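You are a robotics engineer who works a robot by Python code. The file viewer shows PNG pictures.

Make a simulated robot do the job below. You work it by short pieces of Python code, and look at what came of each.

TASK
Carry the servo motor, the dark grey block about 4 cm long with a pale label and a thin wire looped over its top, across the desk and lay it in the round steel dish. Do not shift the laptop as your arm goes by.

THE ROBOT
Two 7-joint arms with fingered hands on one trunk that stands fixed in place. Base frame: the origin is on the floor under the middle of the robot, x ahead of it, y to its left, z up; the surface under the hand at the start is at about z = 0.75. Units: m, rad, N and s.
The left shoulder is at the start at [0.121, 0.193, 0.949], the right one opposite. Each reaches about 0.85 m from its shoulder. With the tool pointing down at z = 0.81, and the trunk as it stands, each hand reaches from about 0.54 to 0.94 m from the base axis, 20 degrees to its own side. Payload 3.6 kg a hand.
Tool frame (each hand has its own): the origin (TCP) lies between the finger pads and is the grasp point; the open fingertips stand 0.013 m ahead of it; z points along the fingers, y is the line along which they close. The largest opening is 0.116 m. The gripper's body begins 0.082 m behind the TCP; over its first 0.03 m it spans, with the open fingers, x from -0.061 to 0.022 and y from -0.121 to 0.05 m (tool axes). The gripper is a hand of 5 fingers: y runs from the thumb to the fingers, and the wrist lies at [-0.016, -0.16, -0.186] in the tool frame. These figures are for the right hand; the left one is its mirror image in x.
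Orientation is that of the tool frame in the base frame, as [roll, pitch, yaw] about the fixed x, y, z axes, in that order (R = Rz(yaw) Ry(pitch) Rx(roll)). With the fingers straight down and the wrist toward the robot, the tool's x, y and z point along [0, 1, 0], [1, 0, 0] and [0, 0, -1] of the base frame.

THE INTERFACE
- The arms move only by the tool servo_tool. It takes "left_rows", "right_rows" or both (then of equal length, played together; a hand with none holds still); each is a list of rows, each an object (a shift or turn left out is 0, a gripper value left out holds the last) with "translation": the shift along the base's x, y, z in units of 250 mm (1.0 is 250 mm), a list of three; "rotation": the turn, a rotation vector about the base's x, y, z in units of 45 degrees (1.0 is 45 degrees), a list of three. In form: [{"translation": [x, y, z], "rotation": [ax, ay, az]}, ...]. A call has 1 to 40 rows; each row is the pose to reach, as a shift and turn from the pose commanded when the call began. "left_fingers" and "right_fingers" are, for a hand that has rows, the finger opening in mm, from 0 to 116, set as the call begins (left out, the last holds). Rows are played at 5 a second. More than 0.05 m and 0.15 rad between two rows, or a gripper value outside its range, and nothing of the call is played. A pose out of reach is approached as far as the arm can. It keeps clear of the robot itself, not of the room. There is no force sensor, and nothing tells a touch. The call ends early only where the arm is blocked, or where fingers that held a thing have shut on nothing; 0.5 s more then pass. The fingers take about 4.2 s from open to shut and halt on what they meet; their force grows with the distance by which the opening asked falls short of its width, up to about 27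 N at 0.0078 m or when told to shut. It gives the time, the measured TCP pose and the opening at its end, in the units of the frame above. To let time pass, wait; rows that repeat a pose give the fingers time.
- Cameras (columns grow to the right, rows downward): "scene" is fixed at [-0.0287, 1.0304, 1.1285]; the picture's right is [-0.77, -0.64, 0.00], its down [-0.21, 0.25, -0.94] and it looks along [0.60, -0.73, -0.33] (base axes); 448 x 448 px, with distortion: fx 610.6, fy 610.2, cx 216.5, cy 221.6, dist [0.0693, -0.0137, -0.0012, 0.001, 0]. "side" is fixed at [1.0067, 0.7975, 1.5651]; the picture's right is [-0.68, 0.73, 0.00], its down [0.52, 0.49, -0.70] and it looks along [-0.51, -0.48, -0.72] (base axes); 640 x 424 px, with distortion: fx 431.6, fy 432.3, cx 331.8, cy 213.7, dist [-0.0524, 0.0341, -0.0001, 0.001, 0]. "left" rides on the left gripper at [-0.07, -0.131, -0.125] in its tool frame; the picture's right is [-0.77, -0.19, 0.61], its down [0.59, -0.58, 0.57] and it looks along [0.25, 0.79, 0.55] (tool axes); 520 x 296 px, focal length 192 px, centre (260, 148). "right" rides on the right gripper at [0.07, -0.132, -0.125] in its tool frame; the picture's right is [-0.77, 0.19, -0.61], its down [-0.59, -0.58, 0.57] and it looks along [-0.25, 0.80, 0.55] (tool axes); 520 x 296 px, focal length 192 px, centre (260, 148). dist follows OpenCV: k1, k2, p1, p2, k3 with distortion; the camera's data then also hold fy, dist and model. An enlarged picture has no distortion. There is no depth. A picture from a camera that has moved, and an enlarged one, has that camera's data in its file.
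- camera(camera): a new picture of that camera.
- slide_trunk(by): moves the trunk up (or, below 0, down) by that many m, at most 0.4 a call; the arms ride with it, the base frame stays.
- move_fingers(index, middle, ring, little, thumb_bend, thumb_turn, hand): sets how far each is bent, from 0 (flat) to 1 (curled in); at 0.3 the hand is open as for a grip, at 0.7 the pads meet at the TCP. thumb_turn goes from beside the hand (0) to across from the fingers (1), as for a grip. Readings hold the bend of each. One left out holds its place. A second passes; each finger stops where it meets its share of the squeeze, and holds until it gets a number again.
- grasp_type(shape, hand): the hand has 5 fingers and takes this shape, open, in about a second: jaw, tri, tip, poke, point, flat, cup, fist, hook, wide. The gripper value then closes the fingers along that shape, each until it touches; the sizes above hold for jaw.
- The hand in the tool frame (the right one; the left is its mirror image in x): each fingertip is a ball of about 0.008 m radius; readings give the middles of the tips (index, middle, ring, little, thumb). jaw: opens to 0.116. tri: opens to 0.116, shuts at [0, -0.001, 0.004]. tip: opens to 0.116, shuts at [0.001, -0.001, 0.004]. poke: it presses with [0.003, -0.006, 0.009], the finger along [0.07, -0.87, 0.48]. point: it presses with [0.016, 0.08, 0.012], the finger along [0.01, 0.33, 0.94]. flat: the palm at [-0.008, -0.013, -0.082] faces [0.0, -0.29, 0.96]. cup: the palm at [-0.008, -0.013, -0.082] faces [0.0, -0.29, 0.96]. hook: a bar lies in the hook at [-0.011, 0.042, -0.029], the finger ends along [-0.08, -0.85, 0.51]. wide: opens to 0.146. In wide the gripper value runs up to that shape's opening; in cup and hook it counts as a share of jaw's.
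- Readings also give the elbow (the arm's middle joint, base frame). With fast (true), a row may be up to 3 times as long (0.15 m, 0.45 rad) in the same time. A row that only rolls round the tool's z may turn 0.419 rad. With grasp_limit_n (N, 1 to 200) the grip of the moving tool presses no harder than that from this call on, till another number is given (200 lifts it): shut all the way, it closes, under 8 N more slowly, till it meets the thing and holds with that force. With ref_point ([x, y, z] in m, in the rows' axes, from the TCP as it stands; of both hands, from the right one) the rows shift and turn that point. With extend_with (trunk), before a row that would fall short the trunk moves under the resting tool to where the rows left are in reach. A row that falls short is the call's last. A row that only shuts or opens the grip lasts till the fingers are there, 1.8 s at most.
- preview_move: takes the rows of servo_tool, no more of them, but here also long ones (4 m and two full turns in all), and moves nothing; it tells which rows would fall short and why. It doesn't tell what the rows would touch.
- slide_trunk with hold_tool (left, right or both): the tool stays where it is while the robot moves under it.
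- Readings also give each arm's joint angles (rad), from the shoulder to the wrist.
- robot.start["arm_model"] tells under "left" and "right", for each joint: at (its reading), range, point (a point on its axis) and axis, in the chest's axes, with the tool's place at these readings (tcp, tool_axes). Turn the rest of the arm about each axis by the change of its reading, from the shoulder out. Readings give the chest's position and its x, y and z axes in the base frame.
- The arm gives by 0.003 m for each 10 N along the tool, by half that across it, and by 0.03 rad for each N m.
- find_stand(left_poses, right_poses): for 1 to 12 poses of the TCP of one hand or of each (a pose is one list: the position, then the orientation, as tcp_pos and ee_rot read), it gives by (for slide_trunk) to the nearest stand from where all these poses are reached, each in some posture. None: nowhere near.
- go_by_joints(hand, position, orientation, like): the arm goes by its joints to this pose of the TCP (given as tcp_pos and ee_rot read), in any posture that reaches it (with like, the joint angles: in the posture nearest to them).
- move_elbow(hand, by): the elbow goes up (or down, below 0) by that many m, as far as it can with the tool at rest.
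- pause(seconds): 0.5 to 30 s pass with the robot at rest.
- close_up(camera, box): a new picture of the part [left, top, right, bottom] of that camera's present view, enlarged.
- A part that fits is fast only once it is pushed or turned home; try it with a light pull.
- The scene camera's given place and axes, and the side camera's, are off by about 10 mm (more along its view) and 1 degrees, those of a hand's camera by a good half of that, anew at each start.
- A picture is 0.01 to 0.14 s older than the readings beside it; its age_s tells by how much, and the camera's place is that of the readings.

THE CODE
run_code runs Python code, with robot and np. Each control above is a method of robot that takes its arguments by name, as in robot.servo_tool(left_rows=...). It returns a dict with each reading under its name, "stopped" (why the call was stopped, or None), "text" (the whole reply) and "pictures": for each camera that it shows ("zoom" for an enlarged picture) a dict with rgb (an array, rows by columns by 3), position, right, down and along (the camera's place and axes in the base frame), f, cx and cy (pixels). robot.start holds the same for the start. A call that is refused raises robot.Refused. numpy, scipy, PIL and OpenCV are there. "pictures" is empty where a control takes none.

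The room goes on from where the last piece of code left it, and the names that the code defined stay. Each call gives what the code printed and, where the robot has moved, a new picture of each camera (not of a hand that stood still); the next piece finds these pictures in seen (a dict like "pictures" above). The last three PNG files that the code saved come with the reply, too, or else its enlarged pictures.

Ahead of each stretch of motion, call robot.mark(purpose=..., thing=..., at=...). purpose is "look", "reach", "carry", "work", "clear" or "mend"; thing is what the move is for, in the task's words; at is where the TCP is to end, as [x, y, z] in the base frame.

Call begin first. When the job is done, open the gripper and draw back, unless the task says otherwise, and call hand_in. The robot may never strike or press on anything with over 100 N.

Request:
begin()

```text
The code runs in /workdir/runs/start0.
clock: 0.0
left_tcp_pos: [0.4127, 0.4336, 0.9726]
left_ee_rot: [3.141, -0.001, 1.569]
left_gripper_width: 0.1156
left_shape: jaw
left_bend: [0.3, 0.3, 0.3, 0.3, 0.3, 0.98]
left_fingertips: [[-0.0084, 0.0662, 0.0051], [0.0102, 0.066, 0.0047], [0.028, 0.0658, -0.0001], [0.0451, 0.066, -0.0197], [0.0005, -0.0668, 0.0039]]
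left_joint angles: [-0.003, 1.358, 1.396, 2.072, 1.599, -1.782, 0.297]
left_elbow: [0.1112, 0.5034, 0.9144]
right_tcp_pos: [0.5722, 0.0455, 1.0211]
right_ee_rot: [-3.141, 0.0, 1.572]
right_gripper_width: 0.116
right_shape: jaw
right_bend: [0.3, 0.3, 0.3, 0.3, 0.3, 0.98]
right_fingertips: [[0.0092, 0.0656, 0.0052], [-0.0094, 0.0661, 0.0055], [-0.0284, 0.0666, -0.0006], [-0.0448, 0.0666, -0.02], [-0.0001, -0.0672, 0.0033]]
right_joint angles: [2.26, 0.785, -0.998, 1.827, -1.908, 1.859, -1.714]
right_elbow: [0.425, -0.2431, 1.1075]
trunk travel left (down, up): [-0.148, 0.614]
chest position: [0.1028, 0.0002, 0.9549]
chest axes: [[0.9397, 0.0003, -0.3421], [-0.0004, 1.0, -0.0004], [0.3421, 0.0005, 0.9397]]
at 0 s; pictures: scene, right, left, side
```

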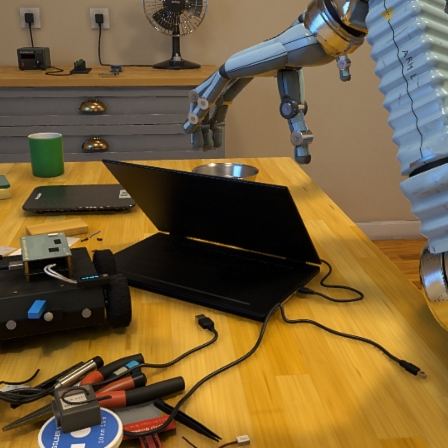

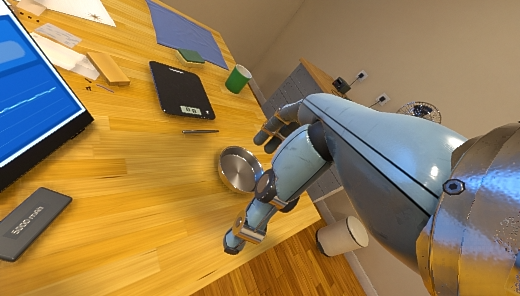

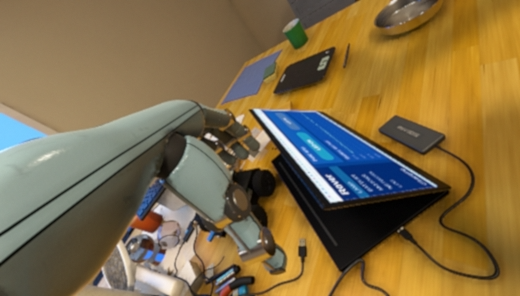

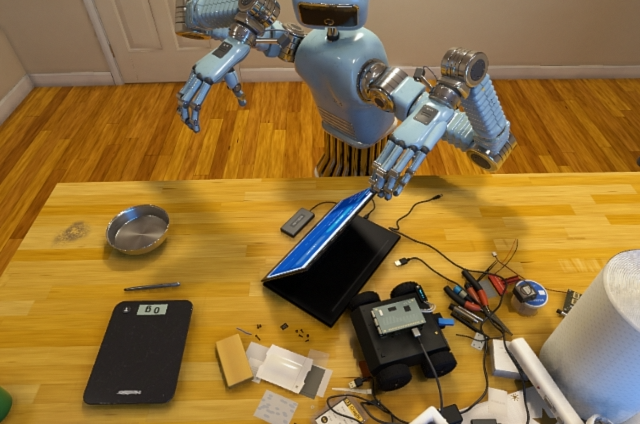

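```python
from PIL import Image
import cv2
print(robot.start.keys())
for k,v in robot.start['pictures'].items():
    print(k,{a:b for a,b in v.items() if a!='rgb'})
z1=robot.close_up(camera='side',box=[490,255,570,325])
z2=robot.close_up(camera='scene',box=[25,358,135,448])
print(z1['text'])
print({a:b for a,b in z1['pictures']['zoom'].items() if a!='rgb'}, z1['pictures']['zoom']['rgb'].shape)
print(robot.start['arm_model'])
```

```text
dict_keys(['stopped', 'text', 'clock', 'left_tcp_pos', 'left_ee_rot', 'left_gripper_width', 'left_shape', 'left_bend', 'left_fingertips', 'left_joint angles', 'left_elbow', 'right_tcp_pos', 'right_ee_rot', 'right_gripper_width', 'right_shape', 'right_bend', 'right_fingertips', 'right_joint angles', 'right_elbow', 'trunk travel left (down, up)', 'chest position', 'chest axes', 'pictures', 'arm_model'])
scene {'position': array([-0.0287,  1.0304,  1.1285]), 'right': array([-0.7715, -0.6362,  0.    ]), 'down': array([-0.2094,  0.254 , -0.9443]), 'along': array([ 0.6007, -0.7285, -0.3292]), 'f': 610.6, 'cx': 216.5, 'cy': 221.6, 'fy': 610.2, 'dist': array([ 0.0693, -0.0137, -0.0012,  0.001 ,  0.    ]), 'model': 'radial', 'age_s': 0.091}
right {'position': array([0.4406, 0.1152, 1.1481]), 'right': array([ 0.1898, -0.7684,  0.6113]), 'down': array([-0.5779, -0.5907, -0.5631]), 'along': array([ 0.7938, -0.2463, -0.5561]), 'f': 192.0, 'cx': 260.0, 'cy': 148.0, 'age_s': 0.082}
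left {'position': array([0.2837, 0.3627, 1.0973]), 'right': array([-0.1867, -0.7685, -0.6119]), 'down': array([-0.5777,  0.5897, -0.5643]), 'along': array([ 0.7946,  0.2481, -0.5541]), 'f': 192.0, 'cx': 260.0, 'cy': 148.0, 'age_s': 0.074}
side {'position': array([1.0067, 0.7975, 1.5651]), 'right': array([-0.6843,  0.7292,  0.    ]), 'down': array([ 0.5241,  0.4919, -0.6953]), 'along': array([-0.507 , -0.4758, -0.7187]), 'f': 431.6, 'cx': 331.8, 'cy': 213.7, 'fy': 432.3, 'dist': array([-0.0524,  0.0341, -0.0001,  0.001 ,  0.    ]), 'model': 'radial', 'age_s': 0.086}
5.93 times; it has an f, cx and cy of its own
{'position': array([1.0067, 0.7975, 1.5651]), 'right': array([-0.6843,  0.7292,  0.    ]), 'down': array([ 0.5241,  0.4919, -0.6953]), 'along': array([-0.507 , -0.4758, -0.7187]), 'f': 2561.0, 'cx': -868.6, 'cy': -246.3, 'age_s': 0.086} (422, 640, 3)
{'left': {'at': [-0.00401, 1.35734, 1.39644, 2.07171, 1.59785, -1.78198, 0.29706], 'range': [[-1.15192, 2.96706], [-0.40143, 2.56563], [-2.56563, 2.56563], [0.03491, 2.51327], [-2.86234, 2.86234], [-2.00713, 2.00713], [-3.00197, 3.00197]], 'point': [[0.0196, 0.1242, 0.0001], [0.0195, 0.1923, 0.0001], [0.0193, 0.2838, -0.0197], [0.024, 0.5033, -0.0379], [0.0408, 0.5048, 0.0573], [0.0713, 0.4487, 0.2425], [0.1223, 0.4487, 0.2219]], 'axis': [[0.0002, -0.9552, -0.2958], [1.0, 0.0013, -0.0035], [0.002, -0.9774, 0.2115], [0.9843, -0.0354, -0.173], [-0.1559, 0.2865, -0.9453], [-0.1097, -0.9561, -0.2717], [-0.9272, -0.0001, 0.3747]], 'slides': [False, False, False, False, False, False, False], 'tcp': [0.2855, 0.4325, 0.1221], 'tool_axes': [[0.0, 1.0, 0.0003], [0.9397, -0.0001, 0.342], [0.342, 0.0003, -0.9397]]}, 'right': {'at': [2.26038, 0.78592, -0.99885, 1.82719, -1.90764, 1.85947, -1.71322], 'range': [[-1.15192, 2.96706], [-0.40143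, 2.56563], [-2.56563, 2.56563], [0.03491, 2.51327], [-2.86234, 2.86234], [-2.00713, 2.00713], [-3.00197, 3.00197]], 'point': [[0.0196, -0.1249, 0.0], [0.0351, -0.1832, 0.0314], [0.0989, -0.2094, 0.0946], [0.2467, -0.2441, 0.2544], [0.246, -0.1579, 0.298], [0.2042, 0.0279, 0.3437], [0.2552, 0.0279, 0.3231]], 'axis': [[0.0, -0.9554, 0.2952], [0.6365, -0.2277, -0.7369], [0.682, -0.2801, 0.6756], [-0.7302, -0.3133, 0.6072], [-0.2132, 0.9488, 0.2332], [-0.3714, 0.142, -0.9176], [0.927, 0.0005, -0.3751]], 'slides': [False, False, False, False, False, False, False], 'tcp': [0.4183, 0.0442, 0.2232], 'tool_axes': [[-0.0004, 1.0, 0.0003], [0.9399, 0.0002, 0.3415], [0.3415, 0.0004, -0.9399]]}}
at 0 s; pictures: 002_zoom.png, 003_zoom.png
```

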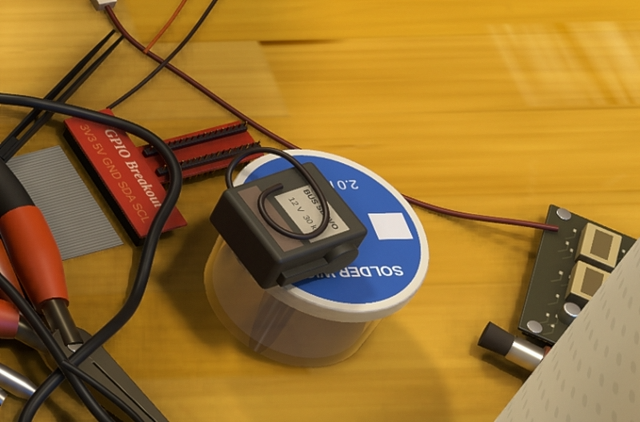

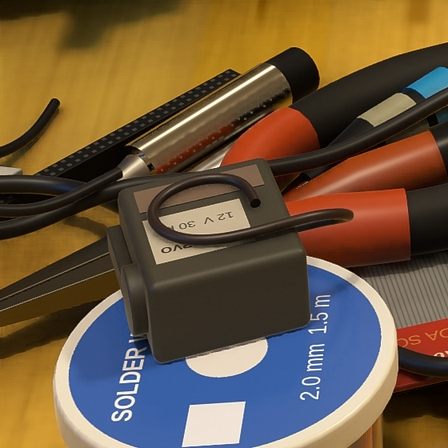

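```python
from scipy.spatial.transform import Rotation as Rot
np.set_printoptions(precision=4,suppress=True)
def ray(p,u,v):
    f=p['f'];fy=p.get('fy',f)
    if 'dist' in p:
        K=np.array([[f,0,p['cx']],[0,fy,p['cy']],[0,0,1]])
        x,y=cv2.undistortPoints(np.array([[[u,v]]],float),K,np.array(p['dist']))[0,0]
    else:
        x=(u-p['cx'])/f;y=(v-p['cy'])/fy
    d=np.array(p['along'])+x*np.array(p['right'])+y*np.array(p['down'])
    return np.array(p['position']),d/np.linalg.norm(d)
def onz(p,u,v,z):
    o,d=ray(p,u,v);return o+d*(z-o[2])/d[2]
def tri(*obs):
    A=np.zeros((3,3));b=np.zeros(3);rs=[]
    for p,u,v in obs:
        o,d=ray(p,u,v);M=np.eye(3)-np.outer(d,d);A+=M;b+=M@o;rs.append((o,M))
    X=np.linalg.solve(A,b)
    return X,[round(float(np.linalg.norm(M@(X-o))),4) for o,M in rs]
def proj(p,X):
    X=np.atleast_2d(X)-np.array(p['position'])
    c=np.stack([X@p['right'],X@p['down'],X@p['along']],1)
    f=p['f'];fy=p.get('fy',f)
    if 'dist' in p:
        K=np.array([[f,0,p['cx']],[0,fy,p['cy']],[0,0,1]])
        return cv2.projectPoints(c,np.zeros(3),np.zeros(3),K,np.array(p['dist']))[0][:,0]
    return np.stack([f*c[:,0]/c[:,2]+p['cx'],fy*c[:,1]/c[:,2]+p['cy']],1)
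S=robot.start['pictures']
zs=z1['pictures']['zoom'];zc=z2['pictures']['zoom']
print('wire end',tri((zs,280,186),(zc,255,203)))
for z in (0.80,0.82,0.84):
    print(z,[onz(zs,*q,z) for q in [(224,189),(305,162),(366,230),(281,266)]])
    print(z,[onz(zc,*q,z) for q in [(120,188),(268,161),(305,253),(150,288)]])
a=robot.close_up(camera='side',box=[85,185,191,275])
b=robot.close_up(camera='scene',box=[185,135,265,215])
c=robot.close_up(camera='side',box=[400,200,640,400])
```

```text
wire end (array([0.3519, 0.7419, 0.8071]), [0.0044, 0.0044])
0.8 [array([0.3577, 0.7234, 0.8   ]), array([0.3269, 0.7392, 0.8   ]), array([0.3396, 0.7679, 0.8   ]), array([0.374 , 0.7528, 0.8   ])]
0.8 [array([0.3876, 0.7563, 0.8   ]), array([0.3703, 0.7287, 0.8   ]), array([0.3376, 0.7457, 0.8   ]), array([0.3534, 0.7741, 0.8   ])]
0.82 [array([0.3747, 0.7253, 0.82  ]), array([0.3447, 0.7407, 0.82  ]), array([0.357 , 0.7687, 0.82  ]), array([0.3906, 0.754 , 0.82  ])]
0.82 [array([0.3622, 0.773 , 0.82  ]), array([0.346, 0.747, 0.82 ]), array([0.3153, 0.763 , 0.82  ]), array([0.3301, 0.7897, 0.82  ])]
0.84 [array([0.3917, 0.7272, 0.84  ]), array([0.3625, 0.7422, 0.84  ]), array([0.3745, 0.7695, 0.84  ]), array([0.4071, 0.7552, 0.84  ])]
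0.84 [array([0.3369, 0.7897, 0.84  ]), array([0.3217, 0.7654, 0.84  ]), array([0.293 , 0.7803, 0.84  ]), array([0.3068, 0.8053, 0.84  ])]
at 0 s; pictures: 004_zoom.png, 005_zoom.png, 006_zoom.png
```

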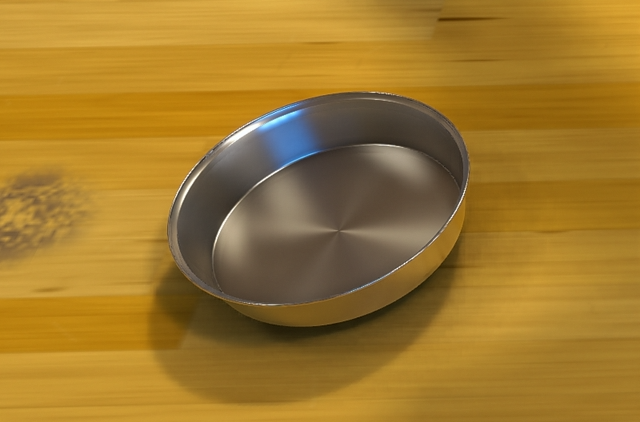

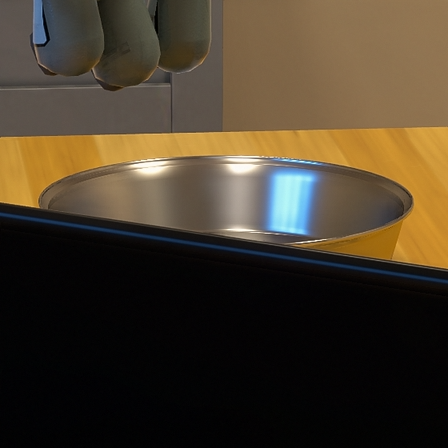

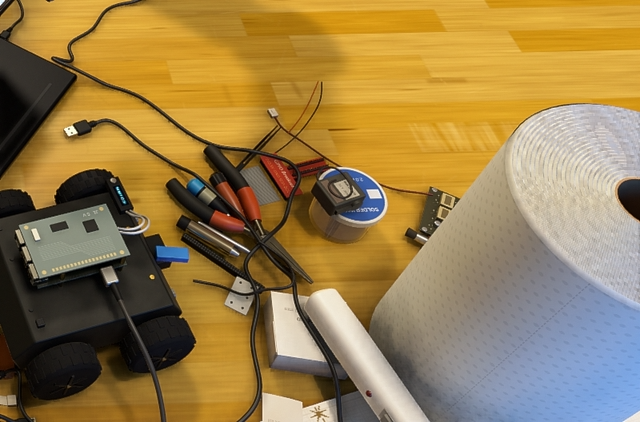

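```python
za=a['pictures']['zoom'];zb=b['pictures']['zoom'];zr=c['pictures']['zoom']
print('dish floor centre',onz(za,339,231,0.752), tri((za,339,231),(S['right'],238,173)))
print('dish rim centre',tri((za,318,199),(zb,226,203)),tri((za,318,199),(S['right'],241,169)),tri((za,318,199),(zb,226,203),(S['right'],241,169),(S['left'],408,8)))
print('laptop top far',tri((S['side'],262,281),(S['scene'],102,160),(S['left'],250,109)))
print('laptop top near',tri((S['side'],372,188),(S['scene'],288,187),(S['left'],326,209)))
print('laptop base near',tri((S['side'],400,236),(S['scene'],263,320)))
print('laptop hinge near',tri((S['left'],450,190),(S['scene'],321,264)))
print('usb',tri((S['left'],302,243),(S['scene'],198,317),(S['side'],396,263)))
for z in (0.95,1.0,1.05):
    print('roll top',z,onz(zr,645,200,z),onz(zr,507,160,z),onz(zr,580,104,z))
print('roll bottom',onz(zr,372,325,0.75))
for k in ('side','scene','left','right'):
    im=Image.fromarray(S[k]['rgb']);im.resize((im.width*2,im.height*2),Image.LANCZOS).save(f'{k}2.png') if k!='scene' else None
```

```text
dish floor centre [ 0.8154 -0.042   0.752 ] (array([ 0.8192, -0.015 ,  0.7725]), [0.0044, 0.0044])
dish rim centre (array([ 0.8205, -0.0364,  0.7791]), [0.0047, 0.0047]) (array([ 0.8197, -0.0144,  0.7951]), [0.0083, 0.0083]) (array([ 0.8182, -0.0206,  0.7877]), [0.0093, 0.0096, 0.0108, 0.0043])
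laptop top far (array([0.7404, 0.4111, 0.9016]), [0.0303, 0.0151, 0.0346])
laptop top near (array([0.4007, 0.3791, 0.9028]), [0.0185, 0.0117, 0.0193])
laptop base near (array([0.3746, 0.4398, 0.748 ]), [0.0054, 0.0054])
laptop hinge near (array([0.4059, 0.2591, 0.7572]), [0.0061, 0.0061])
usb (array([0.4485, 0.4894, 0.751 ]), [0.0062, 0.0065, 0.0085])
roll top 0.95 [0.3205 0.9398 0.95  ] [0.356  0.8446 0.95  ] [0.2496 0.8699 0.95  ]
roll top 1.0 [0.3763 0.9283 1.    ] [0.4089 0.8408 1.    ] [0.3111 0.864  1.    ]
roll top 1.05 [0.4321 0.9167 1.05  ] [0.4618 0.8369 1.05  ] [0.3727 0.8581 1.05  ]
roll bottom [0.4323 0.8349 0.75  ]
at 0 s; pictures: side2.png, left2.png, right2.png
```

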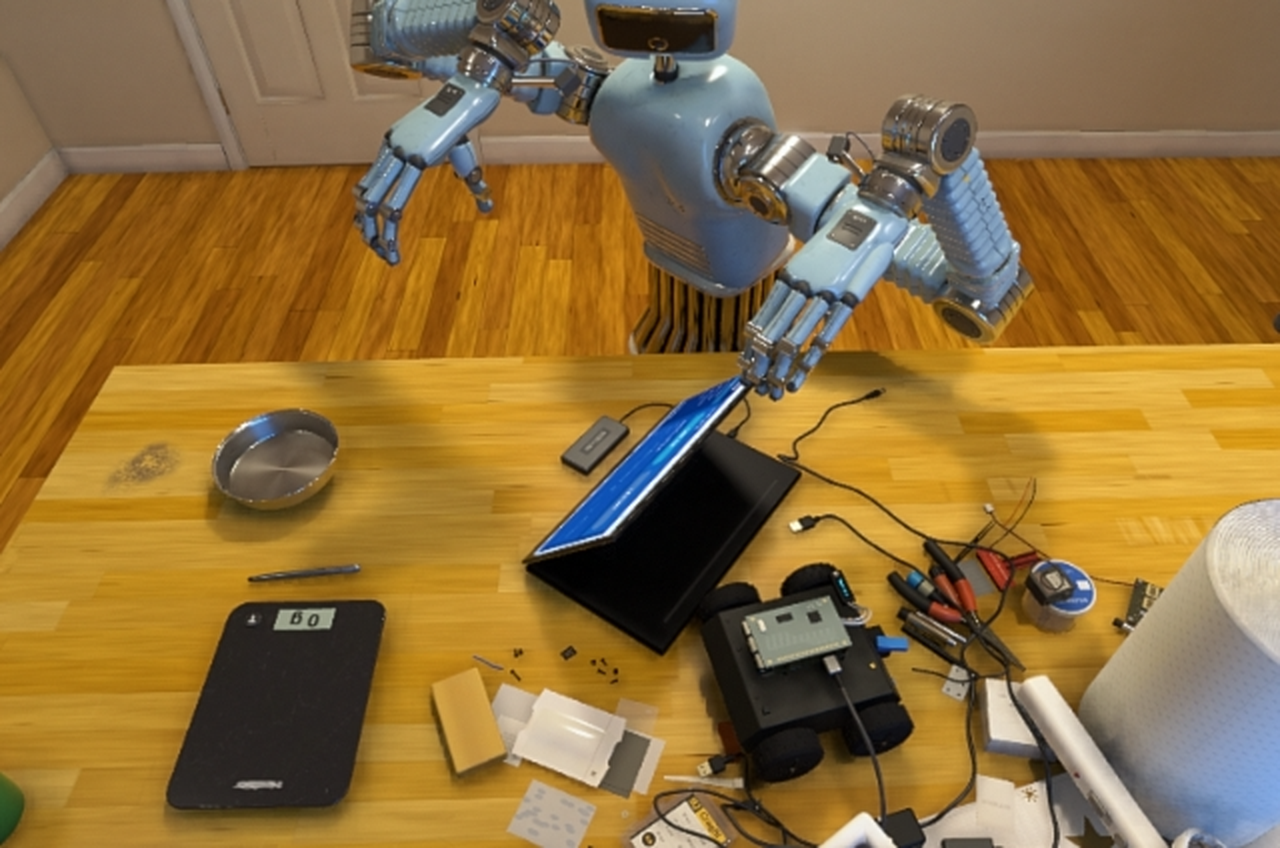

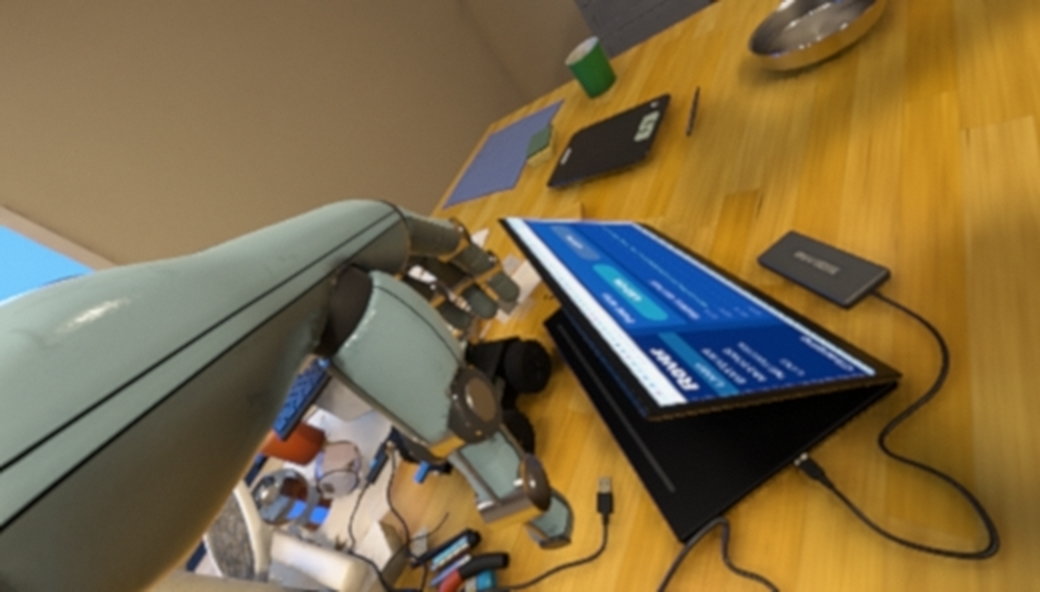

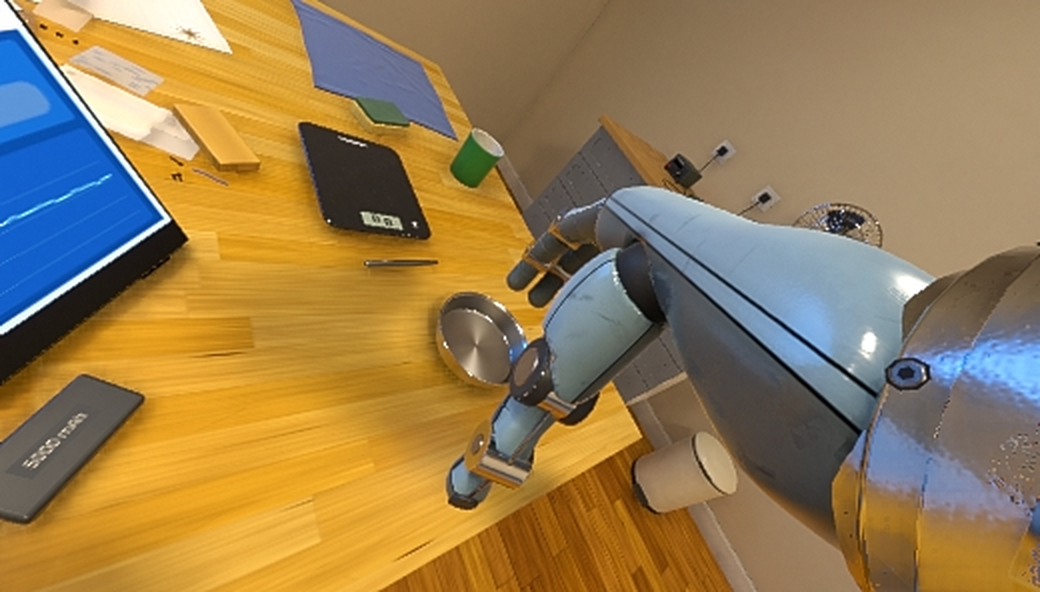

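```python
Z={}
def cu(name,cam,box):
    Z[name]=robot.close_up(camera=cam,box=box)['pictures']['zoom'];Z[name]['cam']=cam
    return Z[name]
cu('s_lap','side',[250,175,460,335])
cu('c_lap','scene',[90,140,370,340])
cu('l_lap','left',[235,100,505,280])
```

```text
at 0 s; pictures: 007_zoom.png, 008_zoom.png, 009_zoom.png
```

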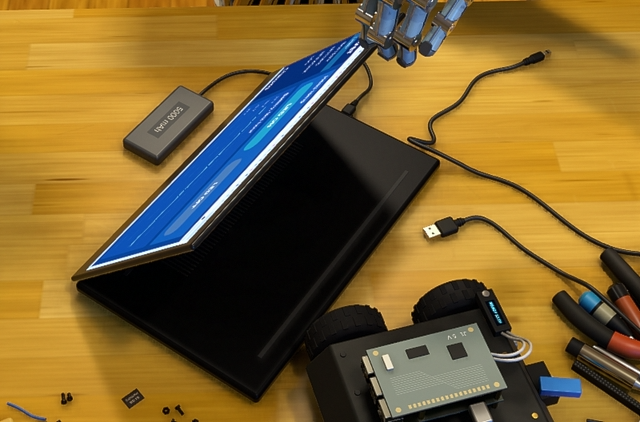

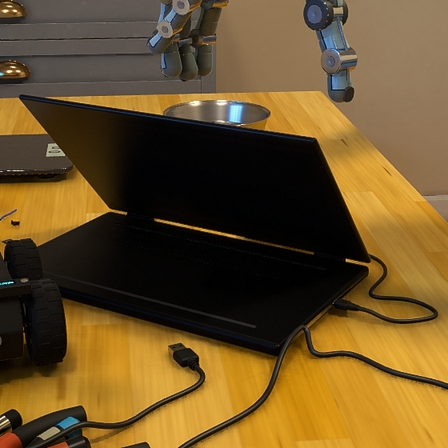

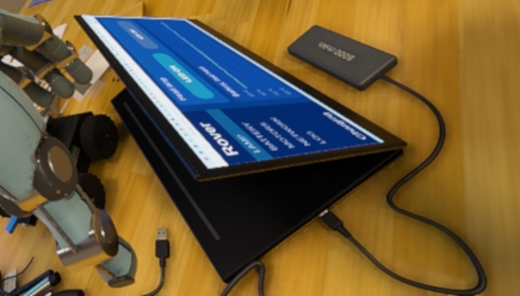

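```python
cu('s_sc','side',[70,270,270,410])
cu('r_sc','right',[75,40,275,200])
cu('c_sc','scene',[10,120,150,260])
```

```text
at 0 s; pictures: 010_zoom.png, 011_zoom.png, 012_zoom.png
```

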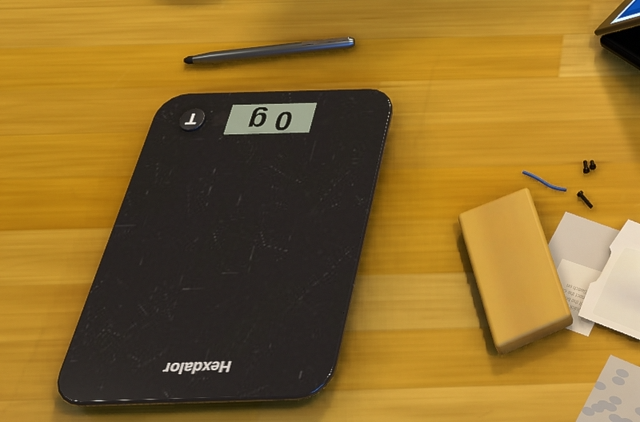

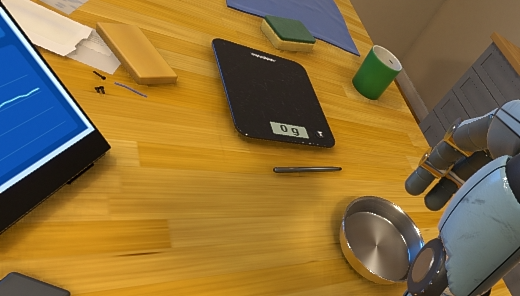

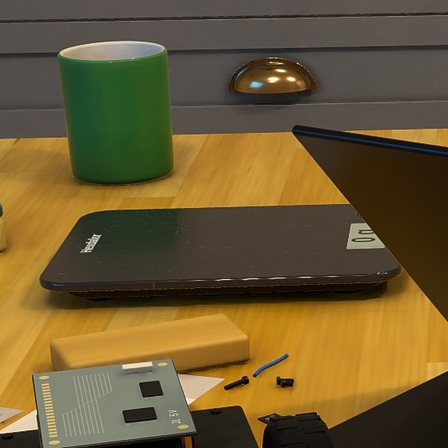

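```python
cu('s_lh','side',[350,140,456,210])
cu('s_rh','side',[160,70,266,140])
cu('c_lh','scene',[175,60,325,175])
```

```text
at 0 s; pictures: 013_zoom.png, 014_zoom.png, 015_zoom.png
```

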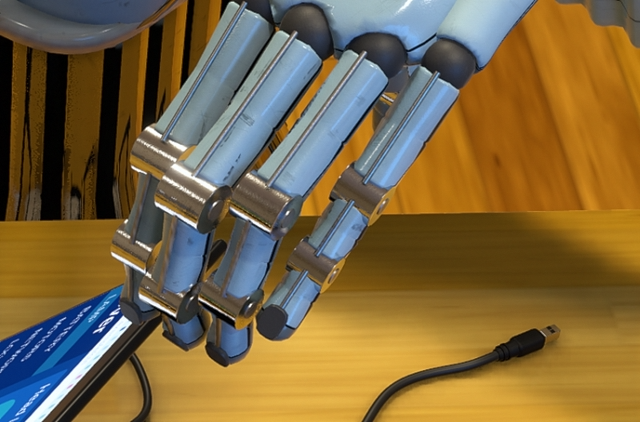

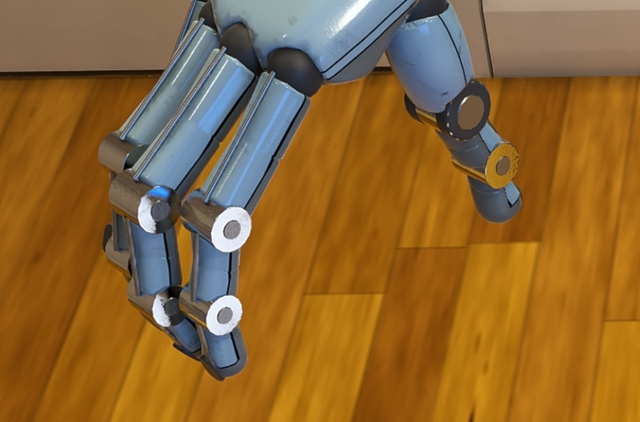

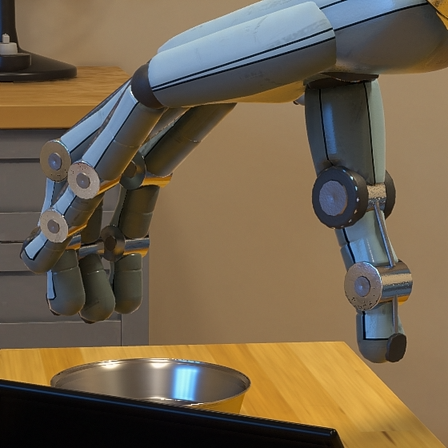

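```python
from scipy.optimize import least_squares
for k in S: S[k]['cam']=k
zs['cam']='side';zc['cam']='scene';za['cam']='side';zb['cam']='scene';zr['cam']='side'
Z.update(zs=zs,zc=zc,za=za,zb=zb,zr=zr,side=S['side'],scene=S['scene'],left=S['left'],right=S['right'])
def Rof(e): return Rot.from_euler('xyz',e).as_matrix()
def tips(r,h): return np.array(r[h+'_tcp_pos'])+np.array(r[h+'_fingertips'])@Rof(r[h+'_ee_rot']).T
TL=tips(robot.start,'left');TR=tips(robot.start,'right')
print(proj(Z['s_lh'],TL),proj(Z['c_lh'],TL),proj(Z['s_rh'],TR),proj(Z['l_lap'],TL),proj(Z['right'],TR),proj(Z['r_sc'],TR),sep='\n')
cams=['side','scene','left','right']
def corr(p,x):
    i=cams.index(p['cam']);d=x[6*i:6*i+6]
    M=np.stack([p['right'],p['down'],p['along']],1)
    q={k:v for k,v in p.items() if k!='rgb'}
    q['position']=np.array(p['position'])+M@d[:3]
    M2=M@Rot.from_rotvec(d[3:]).as_matrix()
    q['right'],q['down'],q['along']=M2.T
    return q
known=[('s_lh',TL[1],(184,328),0.7),('s_lh',TL[2],(228,343),0.7),('s_lh',TL[3],(277,318),0.7),('s_lh',TL[0],(141,303),1),
('s_rh',TR[0],(224,357),0.7),('s_rh',TR[4],(499,201),0.7),
('c_lh',TL[4],(378,342),1),('c_lh',TL[2],(66,298),1),('c_lh',TL[1],(97,304),1),('c_lh',TL[0],(126,297),1),('c_lh',TL[3],(39,256),1),
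('l_lap',TL[4],(118,268),1.5),('right',TR[4],(233,244),1.5),('r_sc',TR[0],(417,185),1.5)]
pts={
'usb':[('s_lap',424,233),('c_lap',175,345),('l_lap',162,228)],
'lapfar':[('s_lap',192,247),('c_lap',20,96),('l_lap',73,15)],
'lapnear':[('c_lap',316,138),('l_lap',197,180)],
'basenear':[('s_lap',440,162),('c_lap',277,348),('l_lap',226,283)],
'basefar':[('s_lap',257,397),('l_lap',111,99)],
'hingenear':[('c_lap',370,261),('l_lap',407,145)],
'hingefar':[('s_lap',72,278),('r_sc',111,147)],
'micro':[('s_lh',556,329),('scene',425,375)],
'blue1':[('s_sc',523,172),('r_sc',147,97),('c_sc',288,355)],
'blue2':[('s_sc',566,190),('r_sc',115,83),('c_sc',254,375)],
'logo':[('s_sc',197,367),('r_sc',263,57),('c_sc',90,243)],
'disp1':[('s_sc',309,133),('r_sc',270,122),('c_sc',346,250)],
'disp2':[('s_sc',223,134),('r_sc',304,127),('c_sc',351,224)],
'pen1':[('s_sc',184,61),('r_sc',341,169),('left',349,44)],
'pen2':[('s_sc',355,41),('r_sc',273,170),('left',345,68)],
'dishc':[('za',339,231),('r_sc',376,247)],
'wire':[('zs',280,186),('zc',255,203)],
'screw':[('s_sc',585,199),('r_sc',99,75),('c_sc',237,383)],
'pb1':[('s_lap',123,141),('l_lap',287,49),('right',41,187)],
'pb2':[('s_lap',213,103),('l_lap',358,86)],
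}
pts['pb1']=[('s_lap',158,158),('l_lap',287,49),('right',41,187)]
pts['pb3']=[('s_lap',123,141),('l_lap',315,25),('right',72,198)]
def bundle(pts,known,zc_=None):
    names=list(pts)
    X0=np.array([tri(*[(Z[n],u,v) for n,u,v in pts[k]])[0] for k in names])
    def res(x):
        r=[]
        C={n:corr(p,x) for n,p in Z.items()}
        for i,cn in enumerate(cams):
            s=1 if i<2 else 0.6
            r+=list(x[6*i:6*i+6]/(s*np.array([.007,.007,.014,.012,.012,.012])))
        for n,X,uv,s in known:
            r+=list((proj(C[n],X)[0]-uv)/(s*Z[n]['f']/S[Z[n]['cam']]['f']))
        for j,k in enumerate(names):
            X=x[24+3*j:27+3*j]
            for n,u,v in pts[k]:
                r+=list((proj(C[n],X)[0]-(u,v))/(0.35*Z[n]['f']/S[Z[n]['cam']]['f']+0.7))
        return np.array(r)
    s=least_squares(res,np.r_[np.zeros(24),X0.ravel()],loss='soft_l1',x_scale=0.01)
    return s.x[:24],{k:s.x[24+3*j:27+3*j] for j,k in enumerate(names)},s
cal,P,s=bundle(pts,known)
print(cal.reshape(4,6));print(np.round(s.fun,1))
for k in P: print(k,P[k])
```

```text
[[156.2954 312.5812]
 [200.0542 337.4802]
 [244.1189 352.1437]
 [292.0003 333.6948]
 [408.9335 138.6858]]
[[109.1115 286.9682]
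 [ 81.5835 292.791 ]
 [ 54.2139 288.2132]
 [ 25.6208 247.4397]
 [355.9162 331.5302]]
[[240.7068 376.3444]
 [210.433  357.4143]
 [175.9764 323.918 ]
 [137.9523 262.0869]
 [509.0307 218.2157]]
[[ 85.9147  75.3287]
 [ 67.443   89.2502]
 [ 46.5057  99.1962]
 [ 12.4175  98.27  ]
 [120.0788 258.7164]]
[[262.3639 145.022 ]
 [273.2216 153.4157]
 [287.1827 159.0853]
 [307.0955 158.4065]
 [241.302  253.5859]]
[[421.5745 194.2891]
 [441.6668 209.8218]
 [467.5021 220.3135]
 [504.3512 219.0574]
 [382.599  395.1889]]
[[ 0.0051  0.0007  0.0022 -0.0043  0.0001 -0.0053]
 [-0.0044  0.0006  0.0223  0.0104 -0.0026 -0.0001]
 [ 0.0011 -0.0011  0.0051 -0.0076  0.0006  0.0001]
 [ 0.007   0.0029 -0.0083 -0.0016 -0.0088 -0.0009]]
[ 0.7  0.1  0.2 -0.4  0.  -0.4 -0.6  0.1  1.6  0.9 -0.2 -0.   0.3 -0.3
  0.6 -1.1  0.1  0.   1.7  0.7 -1.  -0.2 -1.2 -0.1  0.5 -0.6  0.4 -0.6
  0.1  1.   0.2 -0.5  0.6  0.1 -0.4 -0.1  0.6  0.1  0.6  0.2 -0.4 -0.2
 -0.7  0.2 -0.1  0.2  0.1 -1.2  1.3 -0.4 -0.8  1.8  0.1  0.3 -0.1 -0.3
  0.3  0.2  0.   0.1 -0.1 -0.3  0.3  0.2 -0.2 -0.2  0.2  0.1 -0.8 -0.1
  0.4  0.2 -0.7  0.2 -0.6 -0.2 -0.5  1.5 -0.3 -0.1  0.2  0.1 -0.3 -0.
 -0.3  0.   0.   0.   0.  -0.  -0.2 -0.4 -0.1 -0.  -0.2  0.2 -0.3  0.
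 -0.2 -0.2  0.1  0.1  0.2  0.3  0.3 -0.1  0.3 -0.1 -0.2 -0.1 -0.3 -0.2
  0.1  0.1  0.2  0.2  0.3  0.2 -0.  -0.2  0.1  0.1 -0.  -0.1  0.2 -0.3
  0.2  0.1  0.2  0.4 -0.6 -0.3  0.   0.   0.1 -0.  -0.  -0.  -0.   0.
  0.1 -0.   0.1 -0.  -0.   0.  -0.3  0.2  0.1 -0.2 -0.4  0.1  0.2  0.2
  0.1 -0.2  0.1 -0.1 -0.   0.2  0.2 -0.1]
usb [0.4547 0.4891 0.7565]
lapfar [0.6859 0.4403 0.9174]
lapnear [0.3886 0.3969 0.9196]
basenear [0.3825 0.4498 0.7615]
basefar [0.6763 0.4935 0.7621]
hingenear [0.4101 0.2634 0.7684]
hingefar [0.7059 0.3071 0.7694]
micro [0.1805 0.4398 0.7577]
blue1 [0.8116 0.3514 0.7528]
blue2 [0.8    0.3846 0.753 ]
logo [1.0366 0.3226 0.7706]
disp1 [0.9009 0.227  0.7693]
disp2 [0.943  0.1851 0.7702]
pen1 [0.9305 0.0953 0.7552]
pen2 [0.832  0.1731 0.7556]
dishc [ 0.8186 -0.0179  0.7617]
wire [0.3561 0.7437 0.8166]
screw [0.7952 0.4003 0.754 ]
pb1 [0.5616 0.2584 0.7641]
pb2 [0.4762 0.2466 0.7651]
pb3 [0.5685 0.2182 0.7632]
at 0 s; pictures: none, as the robot has not moved
```

```python
def C(n): return corr(Z[n],cal)
cu('s_sv','side',[508,272,552,306]); cu('c_sv','scene',[45,375,120,448]); cu('r_d','right',[205,135,285,200])
for n in ['s_sv','c_sv','r_d']:
    im=Image.fromarray(Z[n]['rgb']);print(im.size,Z[n]['f']);im.resize((im.width*2,im.height*2),Image.LANCZOS).save(n+'.png')
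```

```text
(640, 422) 5266.7
(448, 448) 3669.8
(520, 296) 874.5
at 0 s; pictures: s_sv.png, c_sv.png, r_d.png
```

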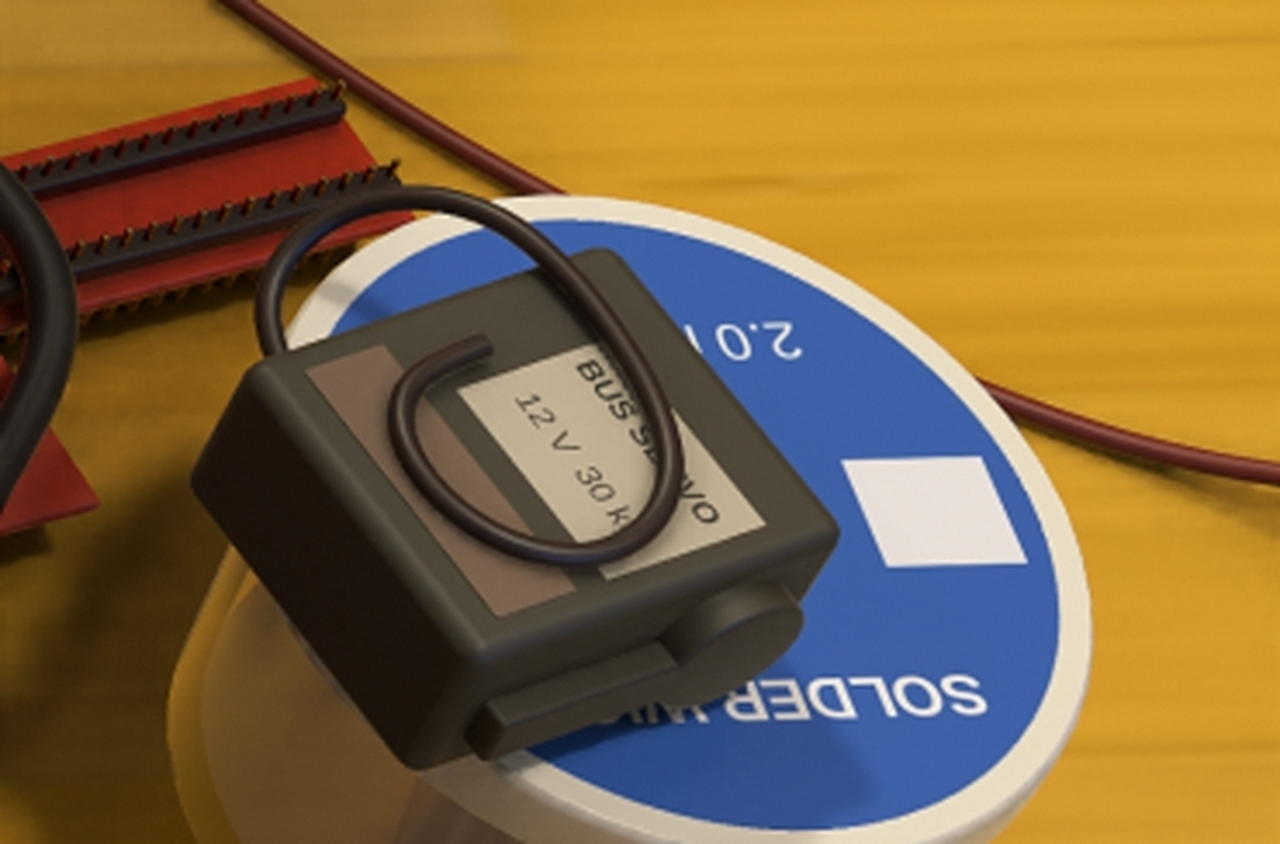

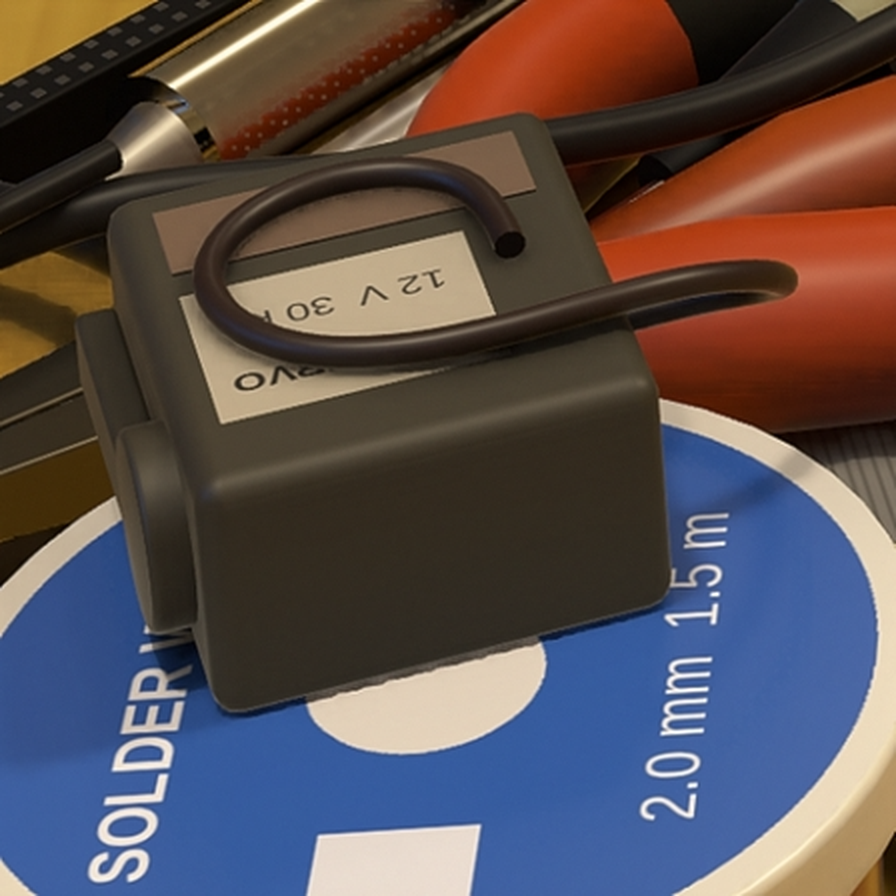

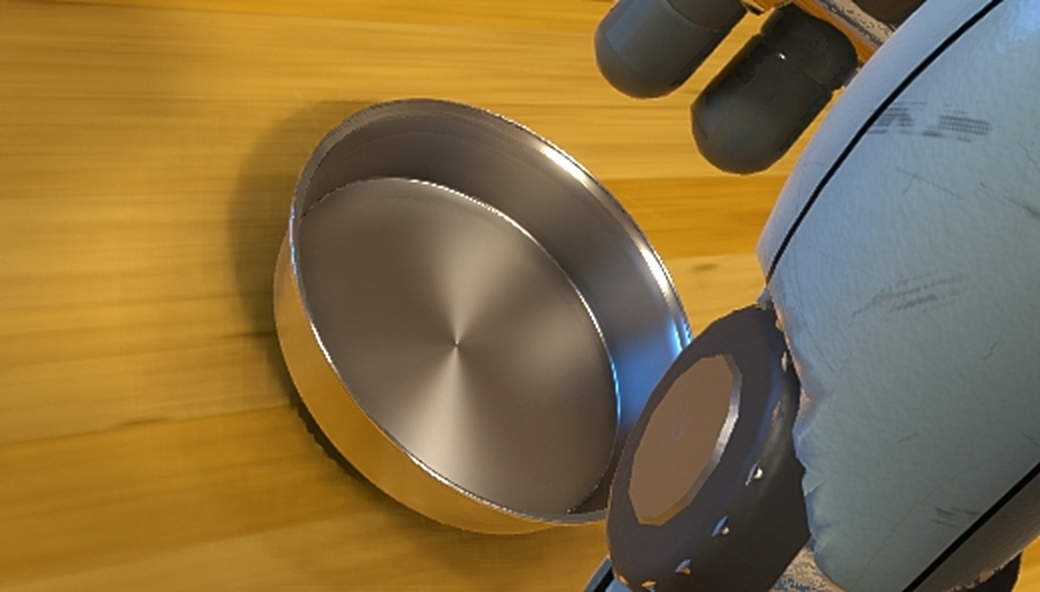

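```python
def h(n,u,v): return (n,(u+.5)/2-.5,(v+.5)/2-.5)
pts.update({
'br1':[h('s_sv',305,371),h('c_sv',512,131)],
'br2':[h('s_sv',385,345),h('c_sv',536,190)],
'br3':[h('s_sv',498,617),h('c_sv',152,212)],
'la1':[h('s_sv',458,390),h('c_sv',463,231)],
'la2':[h('s_sv',766,524),h('c_sv',222,424)],
'la3':[h('s_sv',608,579),h('c_sv',179,297)],
'sq1':[h('s_sv',842,461),h('c_sv',481,825)],
'sq2':[h('s_sv',887,567),h('c_sv',317,835)],
'dishc':[('za',339,231),h('r_d',457,344)],
})
pts.pop('wire')
cal,P,s=bundle(pts,known)
print(cal.reshape(4,6));print(np.round(s.fun,1))
for k in P: print(k,P[k])
zt=np.mean([P[k][2] for k in ('br1','br2','br3','la1','la2','la3')]);zb_=np.mean([P['sq1'][2],P['sq2'][2]])
print(zt,zb_)
for q in [(250,368),(612,245),(843,530),(478,668)]: print('top',onz(C('s_sv'),*h('',*q)[1:],zt))
for q in [(105,205),(540,110),(655,375),(200,490)]: print('top',onz(C('c_sv'),*h('',*q)[1:],zt))
for q in [(222,718),(675,603)]: print('bot',onz(C('c_sv'),*h('',*q)[1:],zb_))
d=P['br3']-P['br1'];print(np.degrees(np.arctan2(d[1],d[0])))
# dish rim circle
rim={'za':[(167,228),(190,174),(250,124),(320,96),(365,92),(430,107),(468,155),(462,200),(420,252),(350,292),(275,307),(215,295),(178,265)],
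'zb':[(38,203),(80,172),(150,159),(226,155),(300,159),(370,173),(413,202),(385,228),(330,241)],
'r_d':[h('',*q)[1:] for q in [(289,225),(305,165),(350,115),(425,98),(520,122),(610,195),(670,280),(570,525),(480,502),(400,452),(335,385),(298,300)]]}
def rr(x):
    return [np.linalg.norm(onz(C(n),u,v,x[2])[:2]-x[:2])-x[3] for n in rim for u,v in rim[n]]
s2=least_squares(rr,[0.82,-0.02,0.785,0.07]);print('rim',s2.x,s2.fun)
print('floor r',[np.linalg.norm(onz(C('za'),u,v,P['dishc'][2])[:2]-P['dishc'][:2]) for u,v in [(213,250),(260,183),(380,144),(455,178)]])
sp=np.array([onz(C('s_sv'),*h('',*q)[1:],zb_) for q in [(290,335),(400,225),(560,195),(800,245),(980,380),(1088,600),(1040,760),(820,842)]])
s3=least_squares(lambda x:np.linalg.norm(sp[:,:2]-x[:2],axis=1)-x[2],[.35,.76,.03]);print('spool',s3.x,s3.fun)
```

```text
[[ 0.0058  0.0008  0.0025 -0.0041 -0.0007 -0.0052]
 [-0.0046  0.0006  0.0222  0.0103 -0.0024 -0.0003]
 [ 0.0011 -0.0012  0.0051 -0.0077  0.0008 -0.0001]
 [ 0.0071  0.0032 -0.0078 -0.0015 -0.0096 -0.0001]]
[ 0.8  0.1  0.2 -0.3 -0.1 -0.4 -0.7  0.1  1.6  0.9 -0.2 -0.   0.3 -0.3
  0.6 -1.1  0.1 -0.   1.7  0.8 -0.9 -0.2 -1.3 -0.   0.4 -0.6  0.4 -0.6
  0.1  0.9  0.2 -0.5  0.6  0.2 -0.3 -0.1  0.6  0.2  0.6  0.2 -0.4 -0.2
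 -0.7  0.2 -0.1  0.2  0.  -1.2  1.3 -0.4 -0.8  1.6  0.2  0.3 -0.  -0.3
  0.3  0.1  0.   0.1 -0.  -0.3  0.3  0.2 -0.3 -0.2  0.2  0.1 -0.7 -0.
  0.4  0.1 -0.7  0.2 -0.6 -0.2 -0.5  1.5 -0.3 -0.1  0.2  0.1 -0.3 -0.
 -0.3  0.   0.   0.   0.  -0.  -0.2 -0.4 -0.1  0.  -0.2  0.2 -0.3  0.
 -0.3 -0.2  0.1  0.1  0.2  0.3  0.3 -0.1  0.3 -0.1 -0.2 -0.1 -0.2 -0.2
  0.1  0.1  0.2  0.2  0.4  0.2 -0.  -0.2  0.1  0.2  0.1 -0.1  0.2 -0.3
  0.2  0.1  0.3  0.3 -0.6 -0.3 -0.1 -0.1 -0.2  0.   0.1 -0.   0.1 -0.
 -0.   0.  -0.3  0.2  0.1 -0.2 -0.4  0.1  0.2  0.2  0.1 -0.2  0.1 -0.1
 -0.   0.2  0.2 -0.1  0.   0.   0.  -0.  -0.  -0.  -0.   0.  -0.  -0.
 -0.   0.  -0.  -0.  -0.   0.   0.   0.   0.  -0.   0.   0.   0.  -0.
 -0.  -0.1 -0.   0.   0.   0.   0.  -0. ]
usb [0.4547 0.4891 0.7565]
lapfar [0.6858 0.4403 0.9173]
lapnear [0.3886 0.3968 0.9196]
basenear [0.3825 0.4497 0.7615]
basefar [0.6762 0.4935 0.7621]
hingenear [0.4101 0.2632 0.7684]
hingefar [0.7058 0.307  0.7694]
micro [0.1806 0.4395 0.7576]
blue1 [0.8115 0.3514 0.7527]
blue2 [0.8    0.3846 0.7529]
logo [1.0365 0.3225 0.7705]
disp1 [0.9008 0.2269 0.7692]
disp2 [0.9429 0.185  0.7701]
pen1 [0.9305 0.0952 0.7551]
pen2 [0.8319 0.1731 0.7556]
dishc [ 0.8191 -0.0165  0.7636]
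screw [0.7952 0.4002 0.7539]
pb1 [0.5617 0.2583 0.7641]
pb2 [0.4763 0.2465 0.7651]
pb3 [0.5685 0.2182 0.7632]
br1 [0.3681 0.7338 0.8158]
br2 [0.3609 0.7375 0.8158]
br3 [0.3797 0.7568 0.8159]
la1 [0.3609 0.7441 0.8158]
la2 [0.3557 0.7689 0.8158]
la3 [0.3699 0.7618 0.8159]
sq1 [0.3289 0.77   0.7971]
sq2 [0.3365 0.7776 0.7971]
0.8158489768418214 0.797122644077805
top [0.371  0.7303 0.8158]
top [0.338  0.7468 0.8158]
top [0.3518 0.7739 0.8158]
top [0.3854 0.7579 0.8158]
top [0.3831 0.7584 0.8158]
top [0.3685 0.7308 0.8158]
top [0.3371 0.7465 0.8158]
top [0.3507 0.7745 0.8158]
bot [0.3512 0.7742 0.7971]
bot [0.337  0.7463 0.7971]
63.12342095433156
rim [ 0.8186 -0.0158  0.7937  0.0749] [ 0.0003 -0.0008 -0.0017 -0.0004 -0.0009 -0.0013 -0.0011 -0.0008 -0.001
 -0.0002  0.0008  0.0001 -0.0001 -0.      0.0004  0.0012  0.0019  0.0014
 -0.0006 -0.0007  0.0015  0.0019 -0.0002 -0.0008 -0.0006 -0.0006  0.0007
 -0.0013 -0.0006  0.0006 -0.0001  0.0005  0.0021  0.0005]
floor r [np.float64(0.06314851128828589), np.float64(0.06310501502306318), np.float64(0.06350422734742624), np.float64(0.06385620946260497)]
spool [0.3431 0.7622 0.033 ] [ 0.0003 -0.     -0.0005  0.0003 -0.0001 -0.      0.0002 -0.0003]
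at 0 s; pictures: none, as the robot has not moved
```

```python
cu('s_roll','side',[480,235,640,424])
for z in (0.751,0.757,0.7636):
    print(z,[round(float(np.linalg.norm(onz(C(n),u,v,z)[:2]-[0.8188,-0.016])),4) for n,u,v in [('za',250,319),('za',300,326),('za',360,317),('za',420,285),('za',455,245),h('r_d',274,290),h('r_d',295,390),h('r_d',370,480),h('r_d',480,531)]])
AM=robot.start['arm_model']
def fk(hand,q,r=None,dz=0):
    r=r or robot.start
    m=AM[hand];R=np.eye(3);t=np.zeros(3);J=[];A=[]
    for i in range(7):
        p=np.array(m['point'][i]);ax=np.array(m['axis'][i]);ax=ax/np.linalg.norm(ax)
        J.append(R@p+t);A.append(R@ax)
        Ri=Rot.from_rotvec(ax*(q[i]-m['at'][i])).as_matrix()
        t=R@(p-Ri@p)+t;R=R@Ri
    Cx=np.array(r['chest axes']).T;c0=np.array(r['chest position'])+[0,0,dz]
    return Cx@(R@np.array(m['tcp'])+t)+c0, Cx@R@np.array(m['tool_axes']).T, np.array(J)@Cx.T+c0
print(fk('left',robot.start['left_joint angles']));print(fk('right',robot.start['right_joint angles']))
def Rt(head,roll=0,pitch=0):
    # head: heading of tool y (deg); roll about tool y; pitch about tool x
    return Rot.from_euler('xyz',[np.pi,0,np.radians(head+90)]).as_matrix()@Rot.from_euler('y',roll,degrees=True).as_matrix()@Rot.from_euler('x',pitch,degrees=True).as_matrix()
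def mkrows(p0,R0,poses):
    return [{'translation':list(map(float,(np.array(p)-p0)/0.25)),'rotation':list(map(float,Rot.from_matrix(R@R0.T).as_rotvec()/(np.pi/4)))} for p,R in poses]
pL=np.array(robot.start['left_tcp_pos']);RL=Rof(robot.start['left_ee_rot'])
G=np.array([0.3606,0.7524,0.812])
for head,roll in [(63,0),(-27,0),(-27,20),(-27,30),(-27,40),(153,0)]:
    R=Rt(head,roll);w=G+R@[0.016,-0.16,-0.186]
    print(head,roll,w,np.linalg.norm(w-[0.121,0.193,0.949]))
    print(robot.preview_move(left_rows=mkrows(pL,RL,[(G+[0,0,0.1],R),(G,R)]))['text'])
```

```text
0.751 [0.0605, 0.0544, 0.0523, 0.0532, 0.0571, 0.0579, 0.0546, 0.0533, 0.0577]
0.757 [0.0625, 0.0587, 0.058, 0.0584, 0.0602, 0.0604, 0.0593, 0.0583, 0.0605]
0.7636 [0.0653, 0.0638, 0.0643, 0.0643, 0.0642, 0.0635, 0.0647, 0.0639, 0.064]
(array([0.4127, 0.4324, 0.972 ]), array([[ 0.0014,  1.    ,  0.0001],
       [ 1.    , -0.0014,  0.0002],
       [ 0.0001,  0.0001, -1.    ]]), array([[0.1212, 0.1244, 0.9482],
       [0.1211, 0.1925, 0.9482],
       [0.1142, 0.284 , 0.9297],
       [0.1124, 0.5035, 0.911 ],
       [0.1607, 0.505 , 0.9948],
       [0.2526, 0.4488, 1.1584],
       [0.2935, 0.4487, 1.1216]]))
(array([0.5721, 0.0451, 1.0215]), array([[-0.0024,  1.    , -0.0006],
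       [ 1.    ,  0.0023,  0.0003],
       [ 0.0003, -0.0006, -1.0001]]), array([[ 0.1213, -0.1247,  0.9482],
       [ 0.1466, -0.183 ,  0.9725],
       [ 0.2282, -0.2091,  1.01  ],
       [ 0.4219, -0.2435,  1.1095],
       [ 0.436 , -0.1572,  1.1507],
       [ 0.4122,  0.0285,  1.208 ],
       [ 0.453 ,  0.0286,  1.1712]]))
63 0 [0.2737 0.6171 0.998 ] 0.4534127616615336
every row is in reach
left fingertips at the last pose, as now bent (base frame): [[0.399, 0.806, 0.807], [0.382, 0.815, 0.807], [0.366, 0.823, 0.812], [0.351, 0.83, 0.832], [0.331, 0.692, 0.808]]
-27 0 [0.2253 0.8393 0.998 ] 0.6564882060651207
left hand would fall short: row 1, 2 (row 1: the arm is stretched; short by 0.065 m and 0.087 rad; no clear posture reaches the last pose from here; with extend_with the robot looks for a place from which the rows are in reach)
left fingertips at the last pose, as now bent (base frame): [[0.416, 0.714, 0.807], [0.424, 0.731, 0.807], [0.432, 0.747, 0.812], [0.44, 0.761, 0.832], [0.301, 0.782, 0.808]]
-27 20 [0.196  0.7818 0.9923] 0.5950827053663309
left hand would fall short: row 1 (row 1: the arm is stretched; short by 0.009 m and 0.017 rad; another posture of the arm reaches the last pose; with extend_with the robot looks for a place from which the rows are in reach)
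left fingertips at the last pose, as now bent (base frame): [[0.417, 0.716, 0.804], [0.425, 0.732, 0.811], [0.432, 0.745, 0.821], [0.435, 0.753, 0.846], [0.302, 0.783, 0.808]]
-27 30 [0.1821 0.7545 0.9811] 0.5657466585001373
every row is in reach
left fingertips at the last pose, as now bent (base frame): [[0.417, 0.717, 0.803], [0.425, 0.732, 0.813], [0.431, 0.743, 0.826], [0.432, 0.747, 0.851], [0.302, 0.784, 0.808]]
-27 40 [0.1693 0.7294 0.9648] 0.5388349767630413
every row is in reach
left fingertips at the last pose, as now bent (base frame): [[0.418, 0.719, 0.802], [0.425, 0.732, 0.815], [0.429, 0.741, 0.83], [0.429, 0.74, 0.856], [0.302, 0.784, 0.809]]
153 0 [0.4959 0.6655 0.998 ] 0.6051531007087375
left hand would fall short: row 1, 2 (row 1: joint 1, 6 at its end (1 is at the shoulder); short by 0.065 m and 0.559 rad; another posture of the arm reaches the last pose; with extend_with the robot looks for a place from which the rows are in reach)
left fingertips at the last pose, as now bent (base frame): [[0.306, 0.79, 0.807], [0.297, 0.773, 0.807], [0.289, 0.757, 0.812], [0.282, 0.742, 0.832], [0.421, 0.721, 0.808]]
at 0 s; pictures: scene, side, 019_zoom.png
```

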